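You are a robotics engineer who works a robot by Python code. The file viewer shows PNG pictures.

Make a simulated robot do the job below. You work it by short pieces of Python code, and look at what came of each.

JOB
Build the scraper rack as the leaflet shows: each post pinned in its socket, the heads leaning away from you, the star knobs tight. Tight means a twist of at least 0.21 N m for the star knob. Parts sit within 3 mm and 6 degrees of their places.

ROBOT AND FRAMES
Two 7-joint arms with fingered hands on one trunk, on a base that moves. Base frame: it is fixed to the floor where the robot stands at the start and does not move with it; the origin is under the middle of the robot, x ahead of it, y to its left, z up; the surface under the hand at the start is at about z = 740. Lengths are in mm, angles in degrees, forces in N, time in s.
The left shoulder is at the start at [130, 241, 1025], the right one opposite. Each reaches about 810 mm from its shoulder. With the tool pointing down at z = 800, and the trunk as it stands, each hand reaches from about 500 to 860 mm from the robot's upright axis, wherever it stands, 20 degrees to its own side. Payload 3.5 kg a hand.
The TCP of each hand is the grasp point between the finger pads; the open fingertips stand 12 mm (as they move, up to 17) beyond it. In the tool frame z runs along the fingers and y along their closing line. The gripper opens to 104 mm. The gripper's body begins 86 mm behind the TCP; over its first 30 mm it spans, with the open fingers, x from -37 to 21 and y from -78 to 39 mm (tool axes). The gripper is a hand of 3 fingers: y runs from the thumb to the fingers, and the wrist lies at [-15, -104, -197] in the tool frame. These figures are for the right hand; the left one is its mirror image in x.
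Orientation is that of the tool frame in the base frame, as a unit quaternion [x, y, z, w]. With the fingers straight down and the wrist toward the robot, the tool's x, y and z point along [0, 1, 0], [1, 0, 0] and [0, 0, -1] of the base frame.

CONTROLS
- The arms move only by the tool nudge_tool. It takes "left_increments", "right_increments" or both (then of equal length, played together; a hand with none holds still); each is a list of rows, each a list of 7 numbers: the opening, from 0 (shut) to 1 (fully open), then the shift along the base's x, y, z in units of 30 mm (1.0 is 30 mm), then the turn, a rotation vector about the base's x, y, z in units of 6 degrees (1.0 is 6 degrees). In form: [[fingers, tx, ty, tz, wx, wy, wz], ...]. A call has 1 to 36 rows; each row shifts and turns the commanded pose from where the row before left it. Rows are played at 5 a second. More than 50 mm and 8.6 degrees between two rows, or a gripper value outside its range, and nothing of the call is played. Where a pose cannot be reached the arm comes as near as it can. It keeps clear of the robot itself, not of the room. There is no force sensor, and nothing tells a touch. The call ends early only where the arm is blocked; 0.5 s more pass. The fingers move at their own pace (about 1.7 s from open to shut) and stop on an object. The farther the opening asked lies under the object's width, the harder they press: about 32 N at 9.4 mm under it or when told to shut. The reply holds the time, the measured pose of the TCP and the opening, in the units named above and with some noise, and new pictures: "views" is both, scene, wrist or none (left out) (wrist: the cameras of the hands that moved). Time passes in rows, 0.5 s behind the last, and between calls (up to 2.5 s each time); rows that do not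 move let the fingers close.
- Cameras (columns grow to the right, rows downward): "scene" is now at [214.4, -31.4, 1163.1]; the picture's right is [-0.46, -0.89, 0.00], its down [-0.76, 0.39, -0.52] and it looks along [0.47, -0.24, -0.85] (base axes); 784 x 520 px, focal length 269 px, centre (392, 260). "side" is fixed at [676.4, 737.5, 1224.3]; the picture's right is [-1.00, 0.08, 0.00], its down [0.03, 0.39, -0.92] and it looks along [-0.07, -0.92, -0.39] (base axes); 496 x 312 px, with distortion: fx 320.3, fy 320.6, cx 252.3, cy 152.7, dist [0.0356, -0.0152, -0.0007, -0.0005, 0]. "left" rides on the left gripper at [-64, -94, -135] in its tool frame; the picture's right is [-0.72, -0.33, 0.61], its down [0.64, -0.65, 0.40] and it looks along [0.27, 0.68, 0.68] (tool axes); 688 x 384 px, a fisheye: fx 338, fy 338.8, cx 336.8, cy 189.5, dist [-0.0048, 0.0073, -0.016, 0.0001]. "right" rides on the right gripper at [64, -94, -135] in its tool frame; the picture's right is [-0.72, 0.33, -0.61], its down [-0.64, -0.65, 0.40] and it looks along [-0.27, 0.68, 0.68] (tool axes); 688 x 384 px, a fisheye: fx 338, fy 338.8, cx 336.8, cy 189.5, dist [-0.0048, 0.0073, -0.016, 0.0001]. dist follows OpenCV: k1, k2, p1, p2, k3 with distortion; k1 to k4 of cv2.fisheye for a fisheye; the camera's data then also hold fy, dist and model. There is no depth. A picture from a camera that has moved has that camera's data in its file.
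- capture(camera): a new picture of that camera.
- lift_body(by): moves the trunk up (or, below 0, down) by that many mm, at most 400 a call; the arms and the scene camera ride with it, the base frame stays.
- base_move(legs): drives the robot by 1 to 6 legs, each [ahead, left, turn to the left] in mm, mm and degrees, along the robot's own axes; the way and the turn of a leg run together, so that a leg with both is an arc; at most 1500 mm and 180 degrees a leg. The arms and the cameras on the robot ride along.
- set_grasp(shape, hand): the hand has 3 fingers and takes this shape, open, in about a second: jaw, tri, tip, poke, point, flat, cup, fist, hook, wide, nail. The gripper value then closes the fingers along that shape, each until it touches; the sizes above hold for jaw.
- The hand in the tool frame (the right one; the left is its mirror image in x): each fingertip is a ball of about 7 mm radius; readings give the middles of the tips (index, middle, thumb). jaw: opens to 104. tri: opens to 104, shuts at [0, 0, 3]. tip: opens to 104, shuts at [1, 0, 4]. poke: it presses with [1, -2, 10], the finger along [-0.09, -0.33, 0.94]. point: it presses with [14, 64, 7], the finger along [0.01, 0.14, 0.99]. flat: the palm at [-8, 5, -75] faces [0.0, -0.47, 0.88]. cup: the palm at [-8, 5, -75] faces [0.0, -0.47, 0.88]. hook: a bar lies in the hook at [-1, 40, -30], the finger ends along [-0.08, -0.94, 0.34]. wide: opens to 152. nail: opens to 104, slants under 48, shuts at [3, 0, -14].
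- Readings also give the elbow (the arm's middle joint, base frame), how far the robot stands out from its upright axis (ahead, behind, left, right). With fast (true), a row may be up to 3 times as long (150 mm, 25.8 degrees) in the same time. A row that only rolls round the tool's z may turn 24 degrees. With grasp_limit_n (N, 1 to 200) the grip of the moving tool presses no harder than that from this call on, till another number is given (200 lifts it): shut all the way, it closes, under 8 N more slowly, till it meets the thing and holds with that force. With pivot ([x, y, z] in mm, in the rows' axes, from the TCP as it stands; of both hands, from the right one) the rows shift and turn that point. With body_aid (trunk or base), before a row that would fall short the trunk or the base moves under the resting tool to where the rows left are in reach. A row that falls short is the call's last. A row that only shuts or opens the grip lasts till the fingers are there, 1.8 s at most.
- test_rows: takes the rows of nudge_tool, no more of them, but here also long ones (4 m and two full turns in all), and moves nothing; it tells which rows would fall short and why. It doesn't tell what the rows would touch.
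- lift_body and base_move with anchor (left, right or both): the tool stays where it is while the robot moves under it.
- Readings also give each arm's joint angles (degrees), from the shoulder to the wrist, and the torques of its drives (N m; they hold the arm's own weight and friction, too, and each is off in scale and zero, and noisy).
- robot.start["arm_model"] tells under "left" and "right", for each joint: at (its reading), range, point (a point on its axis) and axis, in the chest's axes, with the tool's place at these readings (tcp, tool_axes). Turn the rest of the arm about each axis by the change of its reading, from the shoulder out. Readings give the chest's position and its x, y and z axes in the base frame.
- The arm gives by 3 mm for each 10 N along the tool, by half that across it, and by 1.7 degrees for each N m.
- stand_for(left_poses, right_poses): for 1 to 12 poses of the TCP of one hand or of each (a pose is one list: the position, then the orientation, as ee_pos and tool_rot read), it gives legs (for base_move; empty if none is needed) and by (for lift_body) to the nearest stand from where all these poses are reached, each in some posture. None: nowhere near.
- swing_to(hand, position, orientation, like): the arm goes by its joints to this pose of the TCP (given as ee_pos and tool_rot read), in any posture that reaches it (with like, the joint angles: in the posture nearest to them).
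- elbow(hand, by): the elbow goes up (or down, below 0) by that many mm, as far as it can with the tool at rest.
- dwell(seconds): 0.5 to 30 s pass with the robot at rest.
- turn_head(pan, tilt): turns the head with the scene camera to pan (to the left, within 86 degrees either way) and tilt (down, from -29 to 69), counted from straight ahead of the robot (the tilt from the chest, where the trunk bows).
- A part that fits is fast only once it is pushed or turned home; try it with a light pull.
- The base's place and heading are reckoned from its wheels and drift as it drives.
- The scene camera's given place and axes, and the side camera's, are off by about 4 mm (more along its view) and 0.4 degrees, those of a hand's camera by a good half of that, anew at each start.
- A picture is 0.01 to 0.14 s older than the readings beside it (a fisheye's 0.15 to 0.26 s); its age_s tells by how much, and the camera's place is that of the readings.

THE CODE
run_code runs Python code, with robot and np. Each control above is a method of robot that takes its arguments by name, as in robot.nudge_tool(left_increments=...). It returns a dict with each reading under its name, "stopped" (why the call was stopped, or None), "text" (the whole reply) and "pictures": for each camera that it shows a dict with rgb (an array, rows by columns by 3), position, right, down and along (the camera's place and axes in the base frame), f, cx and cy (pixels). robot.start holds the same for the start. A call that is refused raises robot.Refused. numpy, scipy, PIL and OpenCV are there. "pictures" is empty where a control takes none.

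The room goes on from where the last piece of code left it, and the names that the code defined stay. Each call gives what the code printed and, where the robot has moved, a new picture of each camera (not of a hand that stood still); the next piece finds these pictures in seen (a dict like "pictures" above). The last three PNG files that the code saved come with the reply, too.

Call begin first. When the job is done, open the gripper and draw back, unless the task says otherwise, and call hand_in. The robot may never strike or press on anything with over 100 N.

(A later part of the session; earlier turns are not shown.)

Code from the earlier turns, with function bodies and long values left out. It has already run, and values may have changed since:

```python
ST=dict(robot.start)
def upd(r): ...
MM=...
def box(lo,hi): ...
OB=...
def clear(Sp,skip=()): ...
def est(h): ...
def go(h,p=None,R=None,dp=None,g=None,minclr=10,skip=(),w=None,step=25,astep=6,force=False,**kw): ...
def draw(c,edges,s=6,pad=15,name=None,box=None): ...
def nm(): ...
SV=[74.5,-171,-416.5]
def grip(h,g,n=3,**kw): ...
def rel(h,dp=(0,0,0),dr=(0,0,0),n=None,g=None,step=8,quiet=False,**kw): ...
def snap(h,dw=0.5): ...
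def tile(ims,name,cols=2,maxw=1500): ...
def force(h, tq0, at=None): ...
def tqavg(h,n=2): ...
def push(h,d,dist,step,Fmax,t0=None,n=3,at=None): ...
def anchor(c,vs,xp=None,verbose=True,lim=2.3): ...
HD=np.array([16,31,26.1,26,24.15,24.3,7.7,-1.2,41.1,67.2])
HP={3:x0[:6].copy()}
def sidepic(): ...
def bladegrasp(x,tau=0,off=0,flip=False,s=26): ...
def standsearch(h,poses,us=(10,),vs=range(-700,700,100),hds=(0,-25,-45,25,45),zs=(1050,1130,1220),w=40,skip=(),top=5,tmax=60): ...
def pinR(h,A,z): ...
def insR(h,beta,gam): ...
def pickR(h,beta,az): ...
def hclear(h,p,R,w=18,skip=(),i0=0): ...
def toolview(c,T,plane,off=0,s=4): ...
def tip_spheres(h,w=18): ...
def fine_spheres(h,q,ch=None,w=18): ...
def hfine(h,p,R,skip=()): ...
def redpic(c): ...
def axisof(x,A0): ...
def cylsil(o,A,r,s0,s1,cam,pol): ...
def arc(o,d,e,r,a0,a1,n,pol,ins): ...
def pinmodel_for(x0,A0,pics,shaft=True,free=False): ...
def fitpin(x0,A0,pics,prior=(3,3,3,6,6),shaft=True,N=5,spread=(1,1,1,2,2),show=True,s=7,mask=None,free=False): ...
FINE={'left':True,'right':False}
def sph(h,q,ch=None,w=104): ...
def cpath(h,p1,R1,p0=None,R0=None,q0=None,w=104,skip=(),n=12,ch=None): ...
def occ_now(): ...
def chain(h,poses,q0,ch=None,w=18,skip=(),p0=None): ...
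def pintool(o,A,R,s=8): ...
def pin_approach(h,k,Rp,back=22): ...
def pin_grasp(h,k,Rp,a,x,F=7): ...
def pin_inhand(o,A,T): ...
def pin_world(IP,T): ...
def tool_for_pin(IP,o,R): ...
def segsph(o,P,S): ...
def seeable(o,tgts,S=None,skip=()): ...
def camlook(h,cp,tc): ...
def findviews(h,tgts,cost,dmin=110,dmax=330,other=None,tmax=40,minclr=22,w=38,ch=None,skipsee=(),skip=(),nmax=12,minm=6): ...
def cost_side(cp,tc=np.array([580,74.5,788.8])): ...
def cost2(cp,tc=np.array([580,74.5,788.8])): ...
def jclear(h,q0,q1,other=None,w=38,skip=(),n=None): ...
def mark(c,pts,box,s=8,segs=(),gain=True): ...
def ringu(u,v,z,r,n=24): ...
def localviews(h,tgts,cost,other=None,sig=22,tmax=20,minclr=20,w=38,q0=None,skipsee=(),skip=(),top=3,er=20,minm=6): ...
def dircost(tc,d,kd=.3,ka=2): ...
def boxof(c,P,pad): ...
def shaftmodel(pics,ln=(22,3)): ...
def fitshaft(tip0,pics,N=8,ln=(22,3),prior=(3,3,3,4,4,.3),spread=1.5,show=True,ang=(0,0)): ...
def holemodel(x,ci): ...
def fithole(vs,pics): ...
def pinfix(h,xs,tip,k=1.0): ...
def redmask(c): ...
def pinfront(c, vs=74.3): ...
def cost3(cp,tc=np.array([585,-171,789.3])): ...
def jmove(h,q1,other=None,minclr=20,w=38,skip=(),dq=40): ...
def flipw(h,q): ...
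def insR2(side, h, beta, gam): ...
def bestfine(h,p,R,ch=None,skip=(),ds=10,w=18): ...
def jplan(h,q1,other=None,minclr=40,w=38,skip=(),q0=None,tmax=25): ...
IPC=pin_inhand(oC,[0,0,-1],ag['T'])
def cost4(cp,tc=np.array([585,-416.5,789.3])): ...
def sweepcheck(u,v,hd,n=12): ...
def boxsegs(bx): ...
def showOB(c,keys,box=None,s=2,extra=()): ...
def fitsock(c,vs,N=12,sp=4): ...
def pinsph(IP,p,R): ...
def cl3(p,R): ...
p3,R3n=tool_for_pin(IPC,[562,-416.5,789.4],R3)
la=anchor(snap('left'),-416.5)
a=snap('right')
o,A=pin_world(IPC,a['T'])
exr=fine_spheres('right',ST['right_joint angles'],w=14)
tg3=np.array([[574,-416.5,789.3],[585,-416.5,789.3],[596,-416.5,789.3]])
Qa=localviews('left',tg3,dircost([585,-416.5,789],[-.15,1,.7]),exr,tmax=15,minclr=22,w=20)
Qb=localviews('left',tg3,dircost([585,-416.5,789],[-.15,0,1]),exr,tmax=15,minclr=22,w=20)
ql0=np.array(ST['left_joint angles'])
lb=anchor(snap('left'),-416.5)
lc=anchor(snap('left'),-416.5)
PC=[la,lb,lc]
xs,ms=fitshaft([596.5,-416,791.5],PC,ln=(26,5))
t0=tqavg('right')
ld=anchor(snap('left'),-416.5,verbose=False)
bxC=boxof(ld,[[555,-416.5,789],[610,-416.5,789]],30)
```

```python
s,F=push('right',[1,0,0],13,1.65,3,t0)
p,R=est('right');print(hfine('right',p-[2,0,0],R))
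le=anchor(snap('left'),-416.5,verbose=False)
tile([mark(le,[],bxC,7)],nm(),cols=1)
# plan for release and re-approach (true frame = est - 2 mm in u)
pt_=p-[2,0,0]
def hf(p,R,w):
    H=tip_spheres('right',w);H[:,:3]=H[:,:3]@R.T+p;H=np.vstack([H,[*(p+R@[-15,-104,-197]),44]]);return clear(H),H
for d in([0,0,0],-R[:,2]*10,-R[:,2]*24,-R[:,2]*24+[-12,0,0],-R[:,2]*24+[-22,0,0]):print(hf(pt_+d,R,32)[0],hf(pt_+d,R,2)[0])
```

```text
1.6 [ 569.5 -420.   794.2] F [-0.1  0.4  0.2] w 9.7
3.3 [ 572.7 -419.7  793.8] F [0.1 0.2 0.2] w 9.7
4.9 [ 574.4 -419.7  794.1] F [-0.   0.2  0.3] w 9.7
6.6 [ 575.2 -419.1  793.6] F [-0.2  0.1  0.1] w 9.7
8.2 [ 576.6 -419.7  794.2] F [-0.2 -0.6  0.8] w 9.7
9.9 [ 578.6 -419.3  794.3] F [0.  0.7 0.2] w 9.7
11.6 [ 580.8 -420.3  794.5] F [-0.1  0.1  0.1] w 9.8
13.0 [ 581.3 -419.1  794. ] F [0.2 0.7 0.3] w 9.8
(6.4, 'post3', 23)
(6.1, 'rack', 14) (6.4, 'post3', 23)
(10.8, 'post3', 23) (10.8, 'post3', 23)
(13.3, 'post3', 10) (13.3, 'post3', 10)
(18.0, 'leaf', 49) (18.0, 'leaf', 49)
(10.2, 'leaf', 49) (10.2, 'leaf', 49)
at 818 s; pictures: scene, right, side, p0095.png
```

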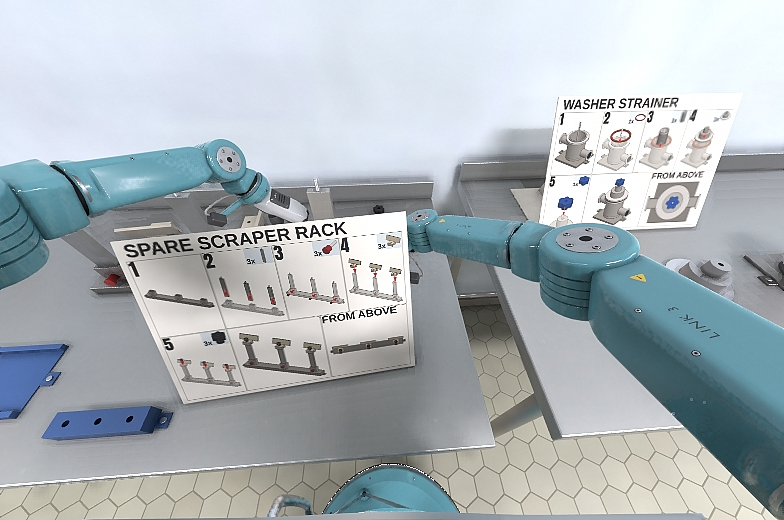

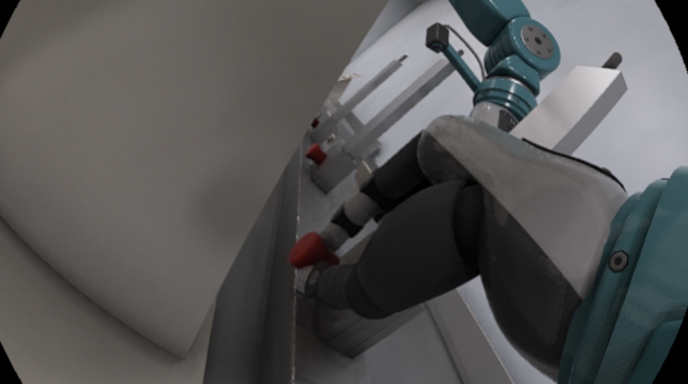

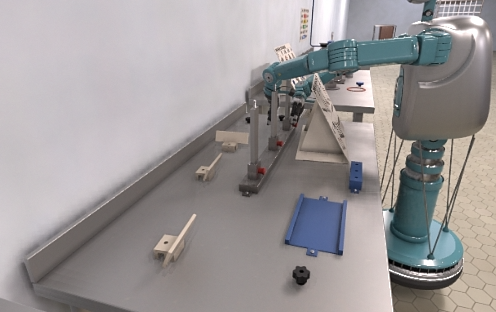

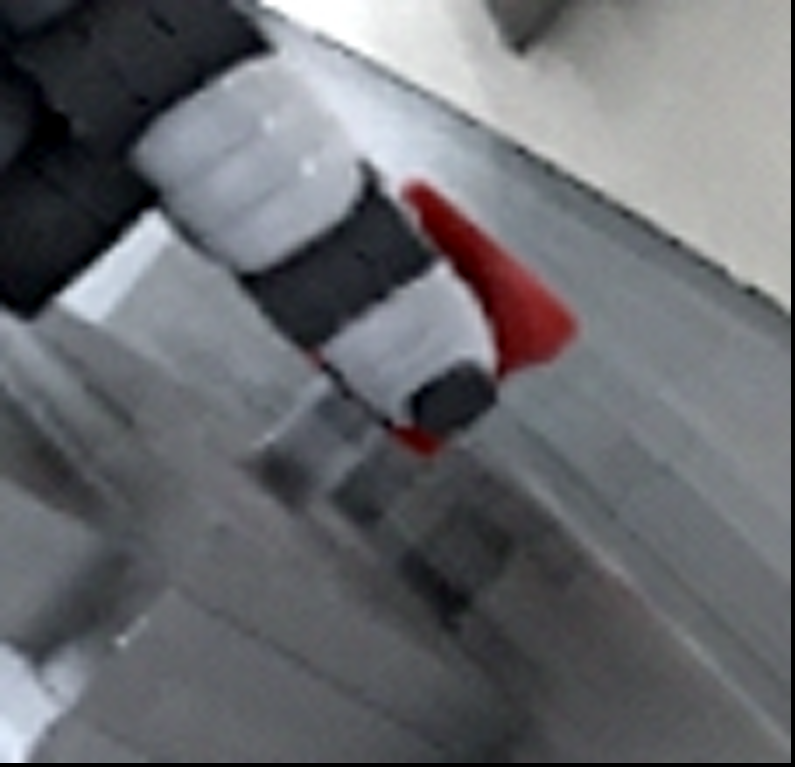

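```python
grip('right',33/104,n=4)
rel('right',-R[:,2]*24,step=4);rel('right',[-21,0,0],step=4);print(force('right',t0).round(1))
grip('right',0,n=4,grasp_limit_n=10)
lf=anchor(snap('left'),-416.5,verbose=False)
xq,_=fitpin([589,-416.5,789.3,0,0],[1,0,0],[lf],prior=(3,.5,.5,2,2),shaft=False,N=5,spread=(1.5,.2,.2,0,0));print(xq)
print(est('right')[0],ST['right_fingertips'])
```

```text
r width 32.8 tips [[0.5, 23.4, 3.7], [-9.4, -4.0, -46.6], [0.0, -24.8, 3.0]] None
r at [ 580.5 -432.3  814.7] w 32.8 tq [14.86, -0.72, 4.41, -0.02, 0.5, 0.21, 0.17]
r at [ 558.9 -433.3  814.7] w 32.8 tq [14.78, -0.59, 4.86, 0.47, 0.49, 0.22, 0.11]
[ 0.2 -0.8  0.5]
r width 0.2 tips [[2.2, 3.5, 3.9], [-8.6, -2.6, -54.3], [-1.1, -5.5, 2.8]] None
[160, 160, 160, 160, 160]
fit [ 589.59 -415.71  787.79    2.4     3.  ] sd [0.06 0.34 0.35 0.46 0.45] n 26 med 0.18
[ 589.59 -415.71  787.79    2.4     3.  ]
[ 558.98 -433.33  814.8 ] [[2.2, 3.5, 3.9], [-9.9, -2.8, -58.4], [-1.1, -5.5, 2.8]]
at 828 s; pictures: scene, right, side, p0096.png
```

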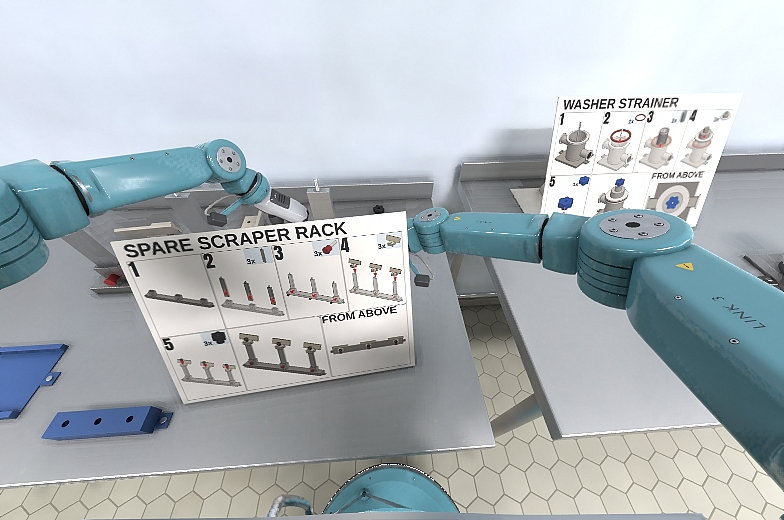

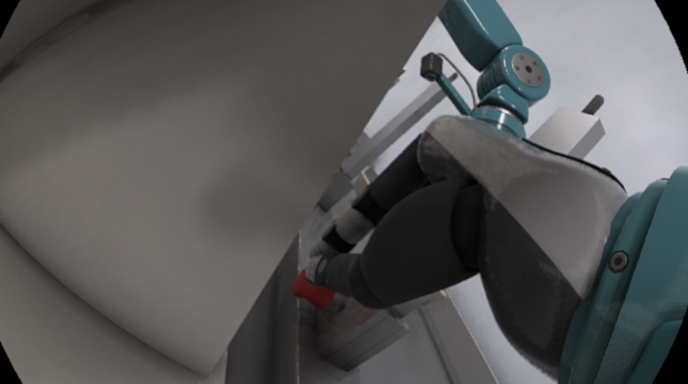

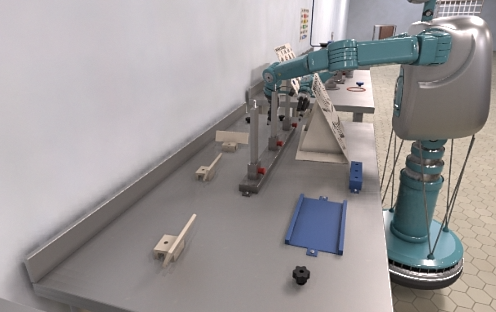

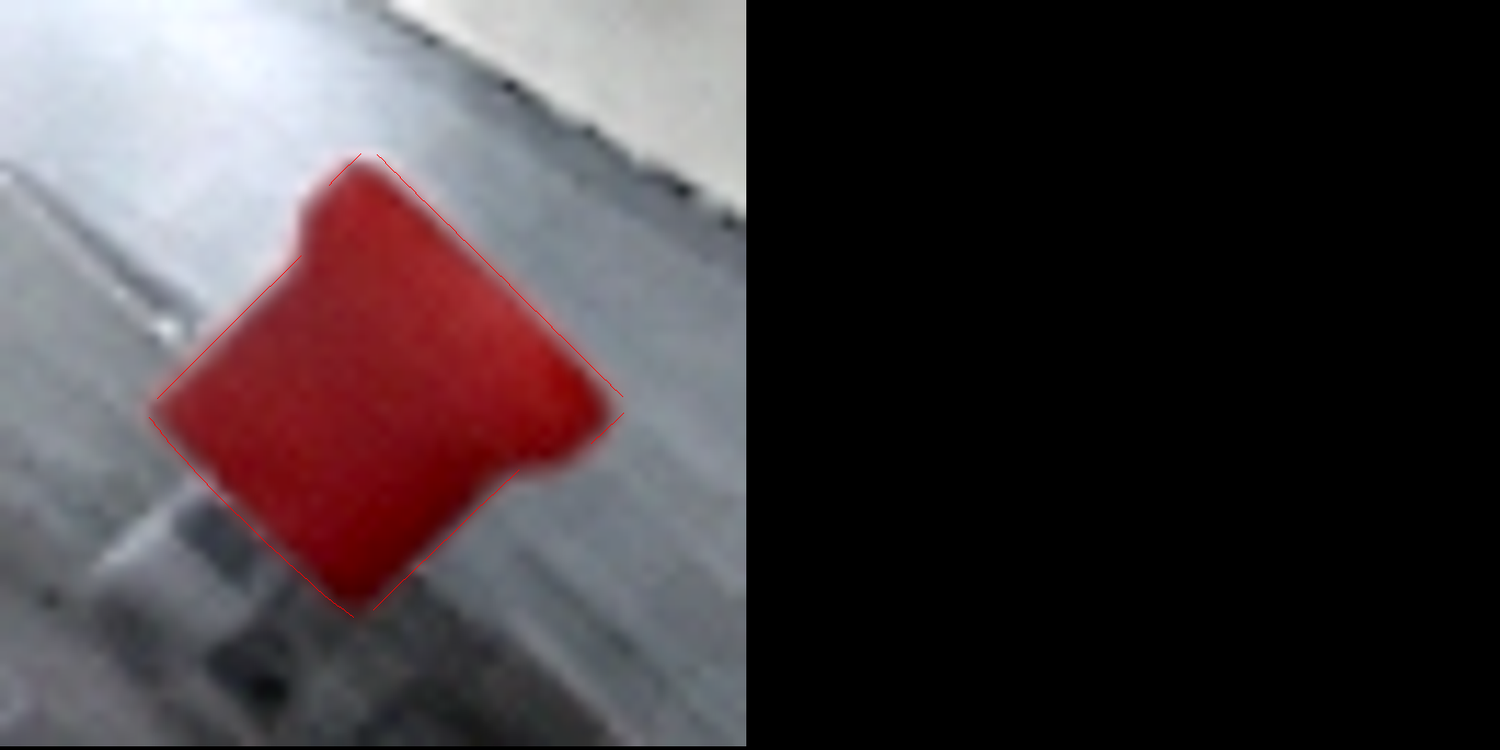

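```python
p,R=est('right');rel('right',np.array([558.7,-418.9,791.8])-p,step=4);print(force('right',t0).round(1))
t0=tqavg('right')
s,F=push('right',[1,0,0],12,2,3,t0)
s,F=push('right',[1,0,0],12,1.25,7,t0)
lg=anchor(snap('left'),-416.5,verbose=False)
tile([mark(lg,[],bxC,8,segs=[ringu(600.75,-416.5,789.3,8.3)])],nm(),cols=1)
```

```text
r at [ 559.7 -418.6  791.2] w 0.2 tq [14.19, -1.44, 4.89, 0.17, 0.49, 0.2, 0.05]
[ 0.4  0.5 -0.2]
2.0 [ 561.3 -417.8  791.8] F [ 0.4  1.2 -0.1] w 0.2
4.0 [ 563.7 -418.4  791.6] F [-0.   1.2 -0.2] w 0.2
6.0 [ 565.8 -418.5  792.1] F [-0.3  0.4  0.1] w 0.2
8.0 [ 567.1 -418.2  791.4] F [-0.3  0.6  0.2] w 0.2
10.0 [ 568.8 -419.   791.7] F [ 0.4  2.  -0.8] w 0.2
12.0 [ 571.4 -419.2  790.2] F [-0.2  0.4  0.1] w 0.2
1.2 [ 572.4 -419.3  792.1] F [ 0.3  0.9 -0. ] w 0.2
2.5 [ 573.5 -419.   792.2] F [1.2 0.1 0.1] w 0.2
3.8 [ 574.6 -419.4  791.8] F [ 3.3  1.  -0.7] w 0.2
5.0 [ 575.  -419.5  792. ] F [ 4.5  1.3 -0.7] w 0.2
6.2 [ 576.1 -418.6  791.5] F [ 6.2  1.5 -1.3] w 0.2
7.5 [ 576.2 -418.7  792. ] F [ 6.7  1.  -0.7] w 0.2
8.8 [ 576.8 -419.6  791.2] F [ 8.2 -0.  -0.6] w 0.2
at 843 s; pictures: scene, right, side, p0097.png
```

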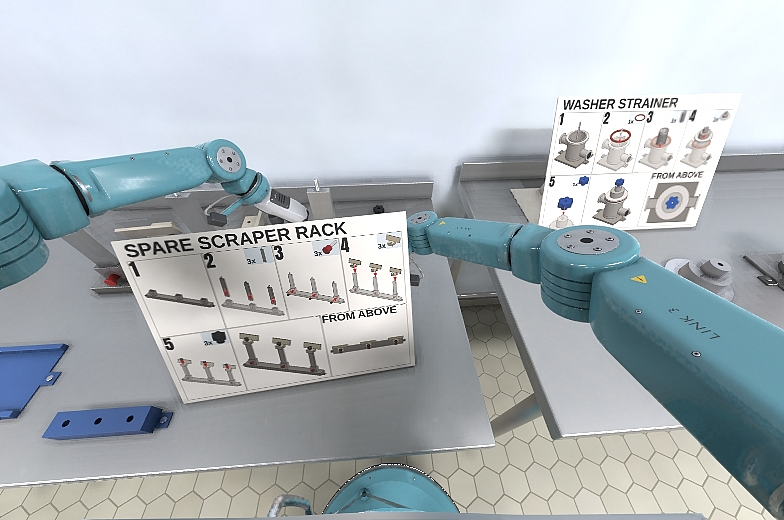

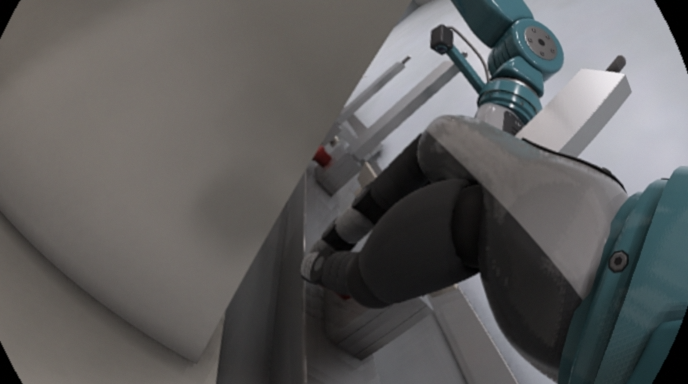

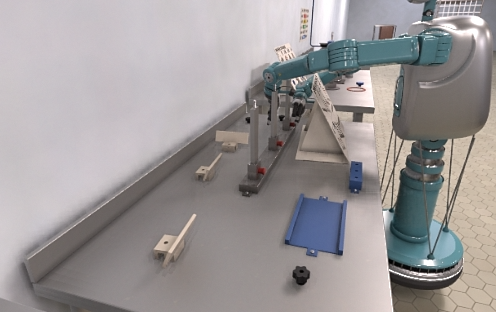

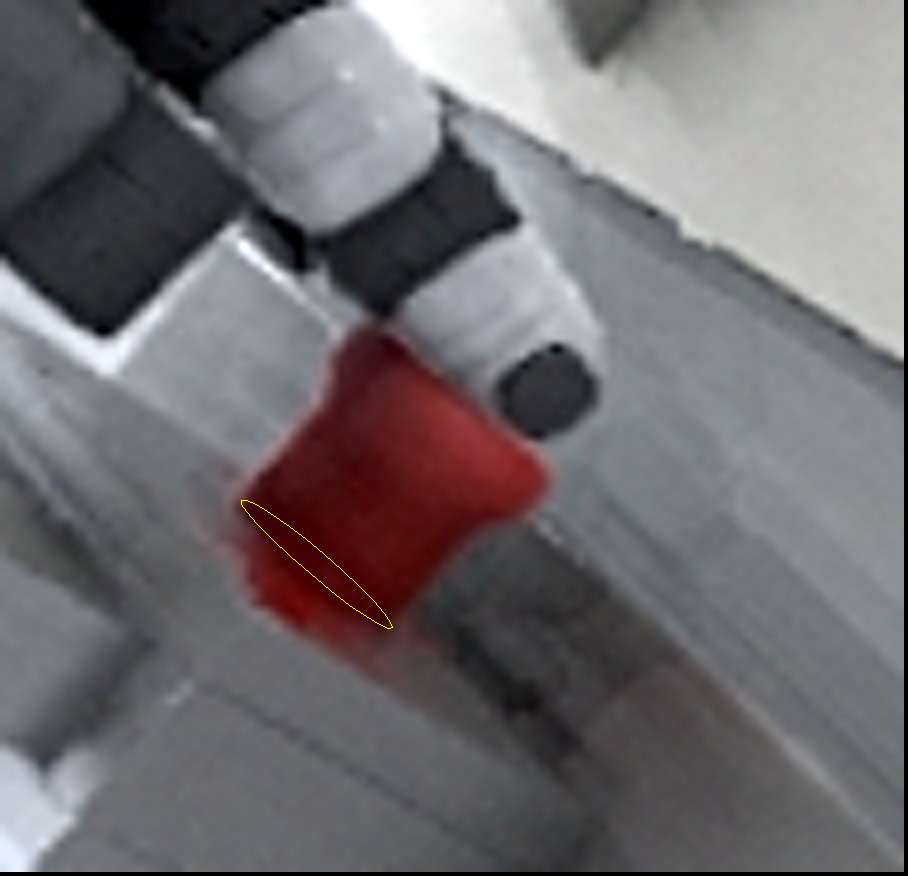

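```python
rel('right',[-13,0,0],step=2)
for w_ in([568,-440,806],[571,-472,824],[584,-510,852],[600,-580,900]):go('right',w_,R3n,w=5,minclr=5,step=7)
lh=anchor(snap('left'),-416.5)
xq,_=fitpin([600.75,-416.5,789.3,0,0],[1,0,0],[lh],prior=(3,.5,.5,2,2),shaft=False,N=5,spread=(1.5,.2,.2,0,0));print(xq)
OB['pinCin']=box([580,-427.5,778],[601,-405.5,800])
print(HD,HP,{k:(OB[k][0].round(),OB[k][2].round()) for k in OB if k.startswith(('head','wall','table','knob','cradle'))})
```

```text
r at [ 568.6 -420.9  790.4] w 0.2 tq [14.64, -0.55, 4.71, 0.28, 0.51, 0.24, 0.11]
r at [ 567.6 -439.4  807.3] err [-0.4  0.6  1.3] [ 0.3  0.  -0.1] w 0.2 q [85, 11, -106, 59, -5, 36, 72] clr (15.5, 'rack', 14)
r at [ 571.4 -471.5  824.5] err [0.4 0.5 0.5] [0.2 0.  0. ] w 0.2 q [87, 16, -106, 63, -5, 37, 73] clr (21.2, 'post3', 10)
r at [ 583.7 -510.4  850.4] err [-0.3 -0.4 -1.6] [-0.2  0.1 -0. ] w 0.2 q [92, 20, -109, 65, -2, 41, 73] clr (28.7, 'post3', 10)
r at [ 599.6 -580.   900.4] err [-0.4  0.   0.4] [-0.2  0.1 -0. ] w 0.2 q [98, 28, -110, 65, -3, 50, 77] clr (48.1, 'leaf', 21)
left socket seen off by [ 0.05  0.06 -0.05] [(527, [0.1, 0.1, -0.1]), (526, [0.1, 0.1, -0.0]), (527, [0.1, 0.1, -0.0]), (532, [0.0, 0.0, -0.0]), (534, [0.1, 0.1, -0.1]), (527, [0.1, 0.0, -0.0])]
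[133, 133, 133, 133, 133]
fit [ 601.3  -416.65  789.52    0.94   -0.94] sd [0.11 0.34 0.34 0.66 0.64] n 22 med 0.1
[ 601.3  -416.65  789.52    0.94   -0.94]
[16.   31.   26.1  26.   24.15 24.3   7.7  -1.2  41.1  67.2 ] {3: array([ 791.83, -160.42,  767.35,    0.  ,   -0.  ,  -86.96]), 2: array([789.34,  81.24, 767.29,  -0.01,  -0.  , 184.56]), 1: array([706.78, 442.68, 766.66,  -0.  ,  -0.  , 185.43])} {'table': (array([568., -40., 720.]), array([335., 647.,  20.])), 'wall': (array([1002.,    0., 1250.]), array([  98., 2000., 1250.])), 'tableR': (array([  579., -1385.,   750.]), array([324., 615.,  50.])), 'tableL': (array([ 568., 1345.,  730.]), array([335., 655.,  30.])), 'cradle': (array([394., 230., 748.]), array([ 64., 110.,   8.])), 'knob1': (array([403., 440., 753.]), array([18., 18., 13.])), 'head3_0': (array([ 792., -168.,  754.]), array([24., 26., 13.])), 'head3_1': (array([ 794., -196.,  784.]), array([ 4., 67., 21.])), 'head2_0': (array([782.,  81., 754.]), array([24., 26., 13.])), 'head2_1': (array([754.,  78., 784.]), array([ 4., 67., 21.])), 'head1_0': (array([699., 442., 754.]), array([24., 26., 13.])), 'head1_1': (array([671., 439., 783.]), array([ 4., 67., 21.]))}
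at 855 s; pictures: scene, right, side, p0098.png
```

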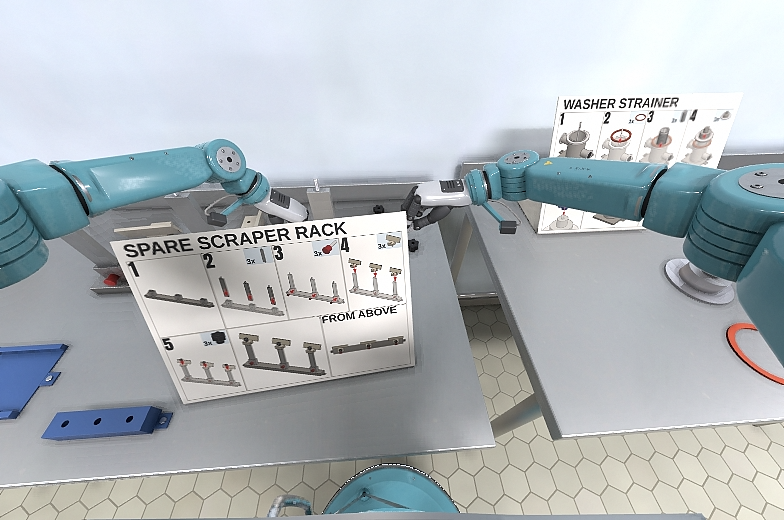

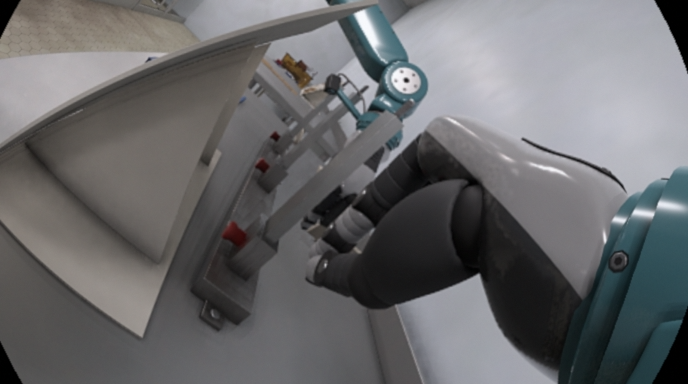

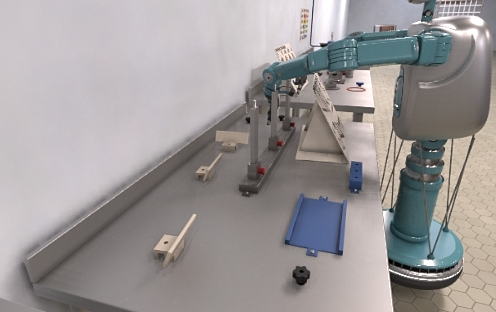

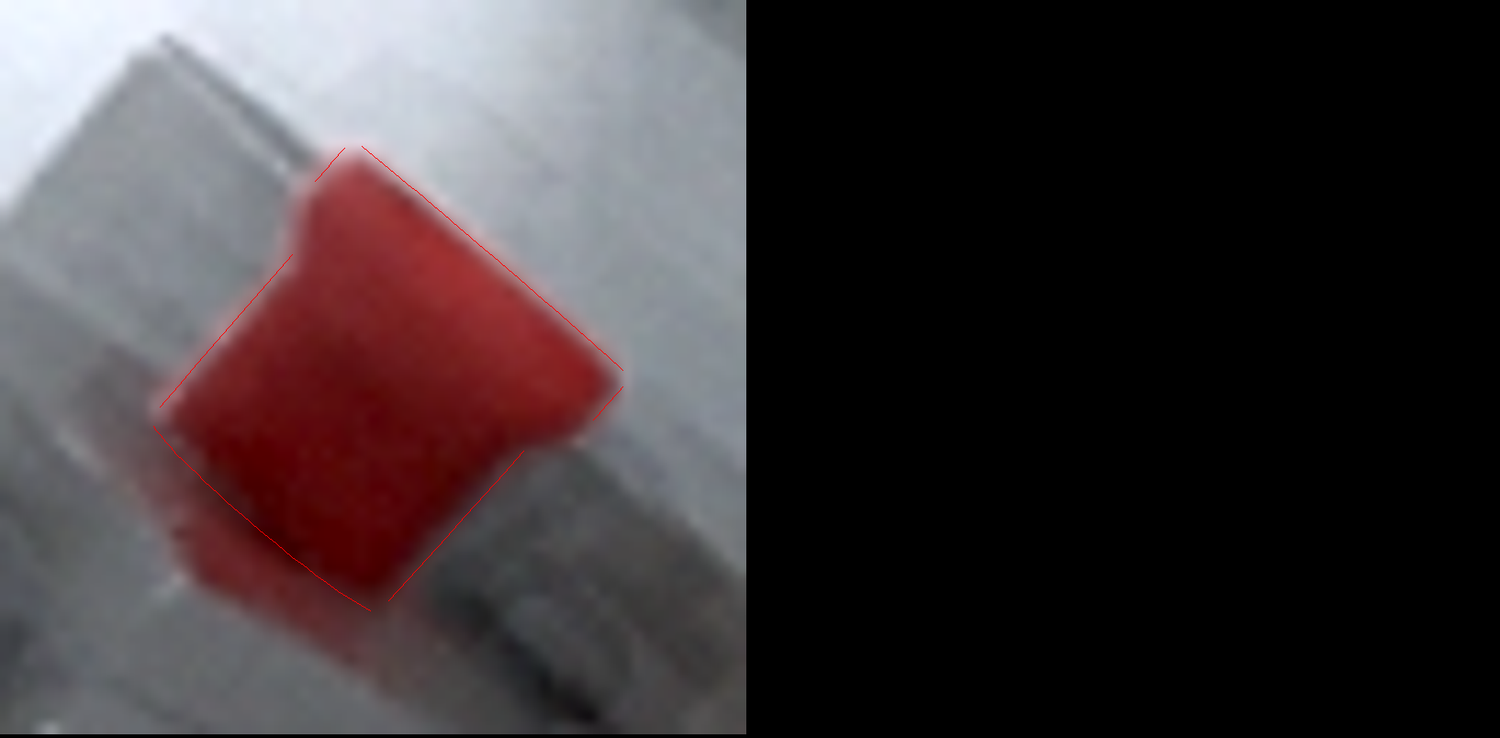

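```python
FINE['right']=False
for k in(1,2,3):
  for h in('left','right'):
    p,R=bladegrasp(HP[k],0,0,False);W=p+R@[15 if h=='left' else -15,-104,-197]
    print('HEAD',k,h,p.round(),'wrist',W.round())
    standsearch(h,[(p,R),(p+[0,0,60],R)],us=(20,),vs=range(int(HP[k][1])//100*100-500,int(HP[k][1])+500,100),hds=(0,-25,-50,-75) if h=='left' else (0,25,50,75),zs=(1000,1080,1160),skip=(f'head{k}',),top=2,tmax=12)
```

```text
HEAD 1 left [669. 439. 789.] wrist [ 684.  425. 1011.]
75 (20, 0, -25, 1080) trunk 41.9
     q=[110, 27, 111, 61, -116, -80, 128] m=35 hand=(26.7, 'table', 7) arm=(115.2, 'stud1', 6) self=183 el=[ 524.  209. 1088.]
     q=[130, 30, 120, 62, 38, 75, -44] m=27 hand=(86.9, 'table', 7) arm=(173.9, 'wall', 14) self=190 el=[ 507.  230. 1165.]
75 (20, 0, -25, 1160) trunk 85.8
     q=[91, 32, 118, 42, -111, -78, 139] m=29 hand=(26.7, 'table', 7) arm=(167.9, 'post1', 6) self=198 el=[ 490.  247. 1105.]
     q=[101, 29, 114, 50, -116, -81, 136] m=33 hand=(86.7, 'table', 7) arm=(174.1, 'wall', 14) self=192 el=[ 497.  232. 1148.]
HEAD 1 right [669. 439. 789.] wrist [ 681.  455. 1011.]
75 (20, 100, 75, 1000) trunk 29.5
     q=[128, 4, 110, 79, 65, 86, -7] m=27 hand=(27.0, 'table', 0) arm=(176.9, 'wall', 14) self=121 el=[ 410.  437. 1079.]
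     q=[144, 8, 120, 77, 47, 83, 2] m=26 hand=(87.0, 'table', 0) arm=(176.9, 'wall', 14) self=142 el=[ 417.  400. 1147.]
75 (20, 100, 75, 1080) trunk 37.4
     q=[108, 5, 107, 70, 80, 87, -4] m=28 hand=(27.0, 'table', 0) arm=(176.9, 'wall', 14) self=126 el=[ 412.  420. 1081.]
     q=[123, 8, 117, 71, 62, 83, 0] m=30 hand=(87.0, 'table', 0) arm=(176.9, 'wall', 14) self=128 el=[ 418.  405. 1154.]
HEAD 2 left [751.  78. 789.] wrist [ 766.   64. 1012.]
75 (20, -200, -50, 1080) trunk 21.7
     q=[134, 52, 122, 60, 32, 68, -33] m=25 hand=(27.5, 'table', 7) arm=(59.5, 'stud1', 11) self=244 el=[ 569.  -85. 1142.]
     q=[133, 46, 108, 62, -137, -78, 140] m=27 hand=(56.9, 'post1', 6) arm=(66.0, 'leaf', 4) self=231 el=[ 568. -113. 1158.]
75 (20, 0, -75, 1080) trunk 37.4
     q=[131, 57, 103, 73, -126, -72, 142] m=30 hand=(27.4, 'table', 7) arm=(62.3, 'leaf', 4) self=256 el=[ 574. -101. 1131.]
     q=[128, 53, 92, 74, -118, -84, 137] m=31 hand=(56.9, 'post1', 6) arm=(59.4, 'leaf', 4) self=247 el=[ 568. -123. 1137.]
HEAD 2 right [751.  78. 789.] wrist [ 764.   94. 1012.]
75 (20, 100, 75, 1080) trunk 37.4
     q=[129, 49, 107, 77, -126, -70, 138] m=34 hand=(27.6, 'table', 0) arm=(62.0, 'stud1', 12) self=238 el=[ 562.  242. 1138.]
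     q=[120, 44, 94, 79, -114, -86, 131] m=29 hand=(56.3, 'post1', 21) arm=(82.9, 'stud1', 12) self=226 el=[ 553.  271. 1125.]
75 (20, 200, 75, 1080) trunk 37.4
     q=[113, 61, 102, 69, -112, -80, 125] m=35 hand=(27.6, 'table', 0) arm=(67.4, 'post1', 12) self=263 el=[ 581.  293. 1087.]
     q=[126, 59, 89, 71, -117, -85, 124] m=30 hand=(56.3, 'post1', 21) arm=(90.5, 'stud1', 12) self=259 el=[ 577.  296. 1122.]
HEAD 3 left [ 794. -199.  789.] wrist [ 808. -184. 1012.]
68 (20, -200, -75, 1160) trunk 83.6
     q=[88, 56, 123, 47, -89, -75, -120] m=24 hand=(27.4, 'table', 0) arm=(49.2, 'stud2', 10) self=252 el=[ 566. -285. 1109.]
     q=[120, 59, 118, 55, -115, -67, -119] m=29 hand=(49.1, 'wall', 26) arm=(49.9, 'wall', 14) self=258 el=[ 570. -276. 1187.]
67 (20, -100, -75, 1080) trunk 37.4
     q=[133, 51, 122, 60, -125, -62, -110] m=25 hand=(27.4, 'table', 0) arm=(45.3, 'stud2', 10) self=242 el=[ 564. -233. 1140.]
     q=[132, 45, 108, 61, -115, -73, -112] m=38 hand=(49.1, 'wall', 26) arm=(49.9, 'wall', 14) self=229 el=[ 551. -258. 1156.]
HEAD 3 right [ 794. -199.  789.] wrist [ 778. -186. 1012.]
73 (20, -400, 75, 1160) trunk 83.6
     q=[92, 71, -118, 44, 106, -72, 133] m=29 hand=(19.0, 'wall', 27) arm=(64.8, 'stud2', 11) self=263 el=[ 573. -338. 1125.]
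     q=[102, 31, 114, 52, -121, -70, 87] m=33 hand=(19.0, 'wall', 27) arm=(56.5, 'stud2', 11) self=196 el=[ 510. -190. 1153.]
71 (20, -200, 50, 1160) trunk 77.8
     q=[98, 59, -124, 51, 102, -70, 128] m=23 hand=(19.0, 'wall', 27) arm=(55.9, 'stud2', 11) self=238 el=[ 560. -313. 1132.]
     q=[99, 65, -108, 57, 90, -82, 130] m=33 hand=(19.1, 'wall', 27) arm=(80.0, 'wall', 14) self=250 el=[ 557. -341. 1145.]
at 855 s; pictures: none, as the robot has not moved
```

```python
def headgoal(i,dz=0):return np.array([615,SV[i],992.5+dz,0,0,0])
for i in(0,1,2):
  for h in('left','right'):
   for tau in(0,):
    p,R=bladegrasp(headgoal(i),tau,0,False);W=p+R@[15 if h=='left' else -15,-104,-197]
    print('POST',i+1,h,tau,p.round(),'wrist',W.round())
    standsearch(h,[(p,R),(p+[0,0,40],R)],us=(20,),vs=range(int(SV[i])//100*100-500,int(SV[i])+500,100),hds=(0,-25,-50,-75) if h=='left' else (0,25,50,75),zs=(1080,1160,1240),skip=(),top=3,tmax=8)
print(MM['left']['rng'])
```

```text
POST 1 left 0 [ 653.   74. 1015.] wrist [ 640.   90. 1237.]
75 (20, -400, -25, 1160) trunk 85.8
     q=[140, 38, 118, 54, -138, -66, -53] m=26 hand=(7.0, 'stud1', 14) arm=(182.1, 'stud1', 14) self=213 el=[ 448. -108. 1288.]
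     q=[144, 38, 116, 49, 38, 71, 131] m=26 hand=(45.5, 'stud1', 14) arm=(215.3, 'leaf', 4) self=215 el=[ 439. -105. 1301.]
75 (20, -400, -25, 1240) trunk 166.0
     q=[112, 37, 113, 48, -111, -69, -57] m=34 hand=(6.9, 'stud1', 14) arm=(182.1, 'stud1', 14) self=207 el=[ 457. -116. 1290.]
     q=[117, 36, 110, 47, -115, -72, -55] m=37 hand=(45.3, 'stud1', 14) arm=(218.6, 'wall', 14) self=206 el=[ 451. -115. 1313.]
75 (20, -300, -25, 1160) trunk 85.8
     q=[139, 19, 117, 75, -128, -61, -55] m=30 hand=(7.0, 'stud1', 14) arm=(182.1, 'stud1', 14) self=165 el=[ 453. -103. 1319.]
     q=[143, 19, 116, 72, -134, -64, -51] m=27 hand=(45.3, 'stud1', 14) arm=(218.6, 'wall', 14) self=169 el=[ 441.  -98. 1337.]
POST 1 right 0 [ 653.   74. 1015.] wrist [ 640.   60. 1237.]
75 (20, -200, 50, 1240) trunk 161.8
     q=[104, 31, -110, 53, 93, -78, 71] m=37 hand=(7.2, 'stud1', 14) arm=(182.5, 'stud1', 14) self=169 el=[ 516. -190. 1268.]
     q=[110, 30, -114, 52, 98, -80, 70] m=33 hand=(45.5, 'stud1', 14) arm=(216.6, 'leaf', 4) self=165 el=[ 511. -189. 1293.]
75 (20, -200, 75, 1240) trunk 160.6
     q=[121, 4, 120, 88, -119, -50, -3] m=27 hand=(7.2, 'stud1', 14) arm=(182.5, 'stud1', 14) self=118 el=[ 384.   47. 1351.]
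     q=[124, 3, 116, 87, -122, -55, -2] m=26 hand=(45.6, 'stud1', 14) arm=(218.7, 'wall', 14) self=114 el=[ 375.   42. 1368.]
75 (20, -100, 50, 1240) trunk 152.1
     q=[100, 54, -96, 80, 80, -84, 77] m=31 hand=(7.2, 'stud1', 14) arm=(180.4, 'leaf', 5) self=225 el=[ 543. -203. 1249.]
     q=[108, 53, -102, 79, 85, -86, 76] m=29 hand=(45.5, 'stud1', 14) arm=(201.0, 'leaf', 4) self=223 el=[ 540. -202. 1276.]
POST 2 left 0 [ 653. -171. 1015.] wrist [ 640. -156. 1237.]
75 (20, -600, -25, 1160) trunk 85.8
     q=[140, 29, 117, 65, -134, -63, -54] m=30 hand=(7.0, 'stud2', 14) arm=(182.1, 'stud2', 14) self=191 el=[ 452. -351. 1308.]
     q=[144, 28, 116, 62, -139, -67, -50] m=25 hand=(45.3, 'stud2', 14) arm=(218.6, 'wall', 14) self=194 el=[ 441. -348. 1323.]
75 (20, -600, -25, 1240) trunk 166.0
     q=[112, 27, 110, 61, -105, -68, -60] m=37 hand=(6.9, 'stud2', 14) arm=(182.1, 'stud2', 14) self=181 el=[ 466. -367. 1299.]
     q=[127, 30, 121, 60, -130, -61, -52] m=26 hand=(45.3, 'stud2', 14) arm=(218.7, 'wall', 14) self=189 el=[ 444. -341. 1354.]
75 (20, -600, -50, 1160) trunk 77.8
     q=[134, 59, 72, 62, -98, -84, -74] m=31 hand=(6.9, 'stud2', 14) arm=(155.1, 'leaf', 4) self=260 el=[ 535. -415. 1238.]
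     q=[142, 58, 65, 59, -101, -88, -72] m=27 hand=(45.3, 'stud2', 14) arm=(169.4, 'leaf', 4) self=258 el=[ 526. -411. 1258.]
POST 2 right 0 [ 653. -171. 1015.] wrist [ 640. -186. 1237.]
75 (20, -600, 75, 1160) trunk 83.6
     q=[115, 2, 100, 54, -113, -78, 21] m=25 hand=(7.2, 'stud2', 14) arm=(173.1, 'leaf', 9) self=114 el=[ 388. -309. 1227.]
     q=[118, 4, 97, 49, -114, -83, 22] m=27 hand=(45.6, 'stud2', 14) arm=(195.1, 'leaf', 9) self=118 el=[ 394. -316. 1243.]
75 (20, -400, 50, 1160) trunk 77.8
     q=[122, 46, -111, 76, 94, -86, 77] m=29 hand=(7.2, 'stud2', 14) arm=(149.7, 'leaf', 4) self=204 el=[ 549. -451. 1233.]
     q=[128, 44, -114, 72, 98, -89, 75] m=26 hand=(45.5, 'stud2', 14) arm=(166.2, 'leaf', 4) self=200 el=[ 541. -447. 1257.]
75 (20, -400, 50, 1240) trunk 161.8
     q=[110, 40, -118, 67, 95, -74, 75] m=29 hand=(7.2, 'stud2', 14) arm=(182.5, 'stud2', 14) self=192 el=[ 530. -439. 1287.]
     q=[117, 39, -122, 66, 100, -77, 73] m=25 hand=(45.5, 'stud2', 14) arm=(218.7, 'wall', 14) self=187 el=[ 524. -439. 1313.]
POST 3 left 0 [ 653. -416. 1015.] wrist [ 640. -402. 1237.]
75 (20, -900, -25, 1160) trunk 65.9
     q=[140, 40, 118, 51, 41, 67, 128] m=29 hand=(7.2, 'stud3', 14) arm=(182.3, 'stud3', 14) self=218 el=[ 447. -599. 1283.]
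     q=[144, 40, 117, 46, 37, 73, 131] m=26 hand=(45.5, 'stud3', 14) arm=(218.5, 'wall', 14) self=220 el=[ 439. -596. 1295.]
75 (20, -900, -25, 1240) trunk 119.6
     q=[112, 39, 113, 45, -112, -69, -56] m=34 hand=(6.9, 'stud3', 14) arm=(182.1, 'stud3', 14) self=213 el=[ 453. -605. 1287.]
     q=[117, 39, 111, 44, -116, -72, -54] m=36 hand=(45.3, 'stud3', 14) arm=(218.6, 'wall', 14) self=211 el=[ 448. -604. 1309.]
75 (20, -800, -25, 1160) trunk 86.4
     q=[139, 20, 117, 74, -129, -61, -55] m=30 hand=(7.0, 'stud3', 14) arm=(182.1, 'stud3', 14) self=170 el=[ 453. -594. 1318.]
     q=[144, 20, 116, 71, -135, -65, -51] m=26 hand=(45.3, 'stud3', 14) arm=(218.6, 'wall', 14) self=173 el=[ 441. -590. 1336.]
POST 3 right 0 [ 653. -416. 1015.] wrist [ 640. -432. 1237.]
75 (20, -800, 75, 1240) trunk 124.9
     q=[107, 3, 110, 61, -114, -66, 17] m=26 hand=(7.2, 'stud3', 14) arm=(182.5, 'stud3', 14) self=119 el=[ 383. -533. 1285.]
     q=[109, 2, 106, 60, -114, -71, 17] m=25 hand=(45.6, 'stud3', 14) arm=(218.7, 'wall', 14) self=116 el=[ 380. -535. 1302.]
75 (20, -700, 50, 1240) trunk 126.8
     q=[103, 29, -108, 49, 92, -79, 70] m=36 hand=(7.2, 'stud3', 14) arm=(182.5, 'stud3', 14) self=164 el=[ 511. -679. 1264.]
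     q=[108, 28, -112, 48, 97, -81, 69] m=34 hand=(45.5, 'stud3', 14) arm=(218.6, 'wall', 14) self=159 el=[ 507. -678. 1288.]
75 (20, -700, 75, 1240) trunk 164.6
     q=[120, 4, 120, 86, -120, -51, -1] m=27 hand=(7.2, 'stud3', 14) arm=(182.5, 'stud3', 14) self=118 el=[ 384. -452. 1350.]
     q=[123, 3, 116, 85, -122, -56, 0] m=26 hand=(45.6, 'stud3', 14) arm=(218.7, 'wall', 14) self=114 el=[ 375. -456. 1366.]
[[ -66.  170.]
 [ -23.  147.]
 [-147.  147.]
 [   2.  144.]
 [-164.  164.]
 [-115.  115.]
 [-172.  172.]]
at 855 s; pictures: none, as the robot has not moved
```

```python
OB['knob2']=box([813,-544,740],[849,-508,766]);OB['knob3']=box([664,-629,740],[700,-593,766])
FINE['right']=True
go('right',[590,-680,1020],R3n,w=5,minclr=30)
go('right',[450,-760,1140],R3n,w=5,minclr=30)
go('left',dp=[0,0,90],w=5,minclr=18,step=12);go('left',dp=[0,0,130],w=5,minclr=25);go('left',dp=[-160,40,90],w=5,minclr=30)
FINE['right']=False;FINE['left']=False
for h in('left','right'):upd(robot.set_grasp(shape='jaw',hand=h));grip(h,36/104,n=2,grasp_limit_n=14)
for tau in(0,10,20):
    p,R=bladegrasp(HP[3],tau,0,False);print('tau',tau,R[:,2],(p+R@[15,-104,-197]).round())
    standsearch('left',[(p,R),(p-R[:,2]*50,R),(p+[0,0,120],R)],us=(20,),vs=range(-500,0,100),hds=(-40,-55,-70),zs=(1100,1160),skip=('head3',),top=3,tmax=14)
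```

```text
r at [ 590.5 -680.6 1021.6] err [ 0.5 -0.6  1.6] [ 0.2  0.  -0.2] w 0.2 q [112, 42, -110, 69, -6, 64, 87] clr (54.5, 'leaf', 6)
r at [ 449.5 -758.6 1137.2] err [-0.5  1.4 -2.8] [ 0.2 -0.1 -0.1] w 0.2 q [135, 70, -111, 98, -13, 68, 106] clr (115.4, 'leaf', 0)
l at [ 669.6 -317.5  910.8] err [-0.9 -1.   2.1] [ 0.  -0.1 -0. ] w 0.4 q [110, 37, -108, 67, 119, -59, -65] clr (27.2, 'leaf', 83)
l at [ 670.8 -316.5 1037.4] err [ 1.2  1.  -3.5] [-0.   0.1  0. ] w 0.4 q [122, 34, -105, 60, 123, -74, -64] clr (29.0, 'post3', 6)
l at [ 512.1 -276.1 1128.3] err [1.2 0.4 1. ] [ 0.1 -0.3 -0. ] w 0.4 q [142, 58, -103, 99, 124, -82, -44] clr (81.3, 'stud3', 2)
l width 35.6 tips [[-6.3, 25.5, 4.8], [11.1, 25.1, 4.0], [0.6, -26.4, 3.6]] None
r width 37.2 tips [[6.2, 25.1, 3.8], [-11.1, 24.9, 3.2], [0.2, -26.3, 2.8]] None
tau 0 [-0.02  0.41 -0.91] [ 808. -184. 1012.]
69 (20, -200, -70, 1100) trunk 33.6
     q=[117, 51, 117, 59, -107, -70, -122] m=30 hand=(27.4, 'table', 0) arm=(47.4, 'leaf', 4) self=240 el=[ 575. -292. 1122.]
     q=[139, 51, 119, 61, -131, -63, -113] m=28 hand=(48.0, 'wall', 26) arm=(48.8, 'wall', 14) self=242 el=[ 567. -272. 1181.]
     q=[142, 46, 104, 61, -124, -75, -116] m=28 hand=(49.1, 'wall', 26) arm=(49.8, 'wall', 14) self=235 el=[ 557. -281. 1207.]
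68 (20, -100, -55, 1100) trunk 25.1
     q=[107, 61, -119, 48, 120, -64, -53] m=28 hand=(27.6, 'table', 0) arm=(46.8, 'stud2', 10) self=243 el=[ 580.  -41. 1090.]
     q=[114, 59, -122, 47, 120, -69, -51] m=25 hand=(48.0, 'wall', 26) arm=(48.7, 'wall', 14) self=237 el=[ 580.  -53. 1111.]
     q=[111, 65, -94, 51, -80, 85, 134] m=30 hand=(49.0, 'wall', 26) arm=(49.9, 'wall', 14) self=249 el=[ 579.  -24. 1113.]
68 (20, -300, -70, 1100) trunk 33.6
     q=[127, 66, 116, 51, -119, -70, -126] m=31 hand=(27.4, 'table', 0) arm=(47.1, 'leaf', 4) self=270 el=[ 584. -310. 1122.]
     q=[138, 60, 108, 55, -123, -71, -124] m=32 hand=(48.0, 'wall', 26) arm=(48.8, 'wall', 14) self=261 el=[ 578. -326. 1159.]
     q=[141, 57, 91, 53, -116, -84, -125] m=29 hand=(49.1, 'wall', 26) arm=(49.8, 'wall', 14) self=258 el=[ 573. -328. 1179.]
tau 10 [ 0.15  0.41 -0.9 ] [ 774. -186. 1011.]
75 (20, -300, -70, 1100) trunk 33.6
     q=[137, 60, 110, 67, -113, -58, -143] m=29 hand=(26.5, 'table', 0) arm=(67.8, 'stud2', 11) self=262 el=[ 579. -327. 1155.]
     q=[129, 51, 102, 74, -100, -69, -145] m=27 hand=(46.8, 'post2', 27) arm=(75.1, 'leaf', 4) self=242 el=[ 571. -378. 1161.]
     q=[130, 51, 87, 69, -97, -83, -142] m=30 hand=(73.4, 'stud2', 27) arm=(81.8, 'leaf', 4) self=243 el=[ 570. -373. 1171.]
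75 (20, -200, -70, 1100) trunk 33.6
     q=[137, 50, 120, 73, 63, 50, 46] m=27 hand=(26.7, 'table', 0) arm=(59.4, 'stud2', 11) self=240 el=[ 567. -278. 1177.]
     q=[145, 44, 116, 79, -122, -50, -130] m=25 hand=(46.7, 'post2', 27) arm=(87.5, 'stud2', 12) self=230 el=[ 551. -288. 1216.]
     q=[131, 38, 96, 76, -102, -76, -134] m=38 hand=(73.4, 'stud2', 27) arm=(84.3, 'wall', 14) self=212 el=[ 544. -332. 1195.]
74 (20, -300, -70, 1160) trunk 81.1
     q=[95, 56, 123, 60, -85, -68, -143] m=24 hand=(26.5, 'table', 0) arm=(64.7, 'stud2', 11) self=252 el=[ 573. -343. 1126.]
     q=[143, 61, 118, 70, -127, -47, -136] m=27 hand=(46.7, 'post2', 27) arm=(91.9, 'wall', 14) self=262 el=[ 568. -298. 1232.]
     q=[129, 53, 101, 69, -105, -69, -141] m=31 hand=(73.4, 'stud2', 27) arm=(84.3, 'wall', 14) self=246 el=[ 565. -345. 1229.]
tau 20 [ 0.32  0.4  -0.86] [ 740. -185. 1006.]
72 (20, -300, -70, 1100) trunk 33.6
     q=[123, 54, 109, 79, 94, 63, 16] m=38 hand=(25.8, 'table', 0) arm=(53.6, 'stud2', 12) self=248 el=[ 577. -371. 1137.]
     q=[135, 47, 102, 88, 88, 62, 16] m=35 hand=(17.3, 'post2', 27) arm=(66.9, 'stud2', 13) self=235 el=[ 562. -389. 1185.]
     q=[135, 46, 88, 81, 87, 75, 23] m=35 hand=(47.5, 'stud2', 27) arm=(97.7, 'leaf', 4) self=234 el=[ 560. -388. 1193.]
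72 (20, -400, -55, 1100) trunk 25.1
     q=[121, 46, 116, 74, 89, 62, 16] m=31 hand=(25.8, 'table', 0) arm=(53.2, 'stud2', 12) self=228 el=[ 577. -368. 1141.]
     q=[131, 39, 110, 84, 84, 61, 15] m=37 hand=(17.4, 'post2', 27) arm=(67.2, 'stud2', 13) self=215 el=[ 564. -389. 1187.]
     q=[132, 38, 97, 76, 84, 75, 22] m=38 hand=(47.5, 'stud2', 27) arm=(99.1, 'leaf', 4) self=214 el=[ 561. -389. 1195.]
70 (20, -300, -70, 1160) trunk 81.1
     q=[99, 52, 121, 73, 105, 64, 18] m=26 hand=(25.8, 'table', 0) arm=(50.7, 'stud2', 12) self=244 el=[ 570. -364. 1137.]
     q=[130, 52, 115, 84, 87, 50, 15] m=32 hand=(17.4, 'post2', 27) arm=(67.8, 'stud2', 13) self=244 el=[ 565. -351. 1227.]
     q=[134, 49, 101, 81, 83, 61, 22] m=36 hand=(47.5, 'stud2', 27) arm=(118.2, 'wall', 14) self=239 el=[ 557. -355. 1251.]
at 874 s; pictures: scene, right, left, side
```

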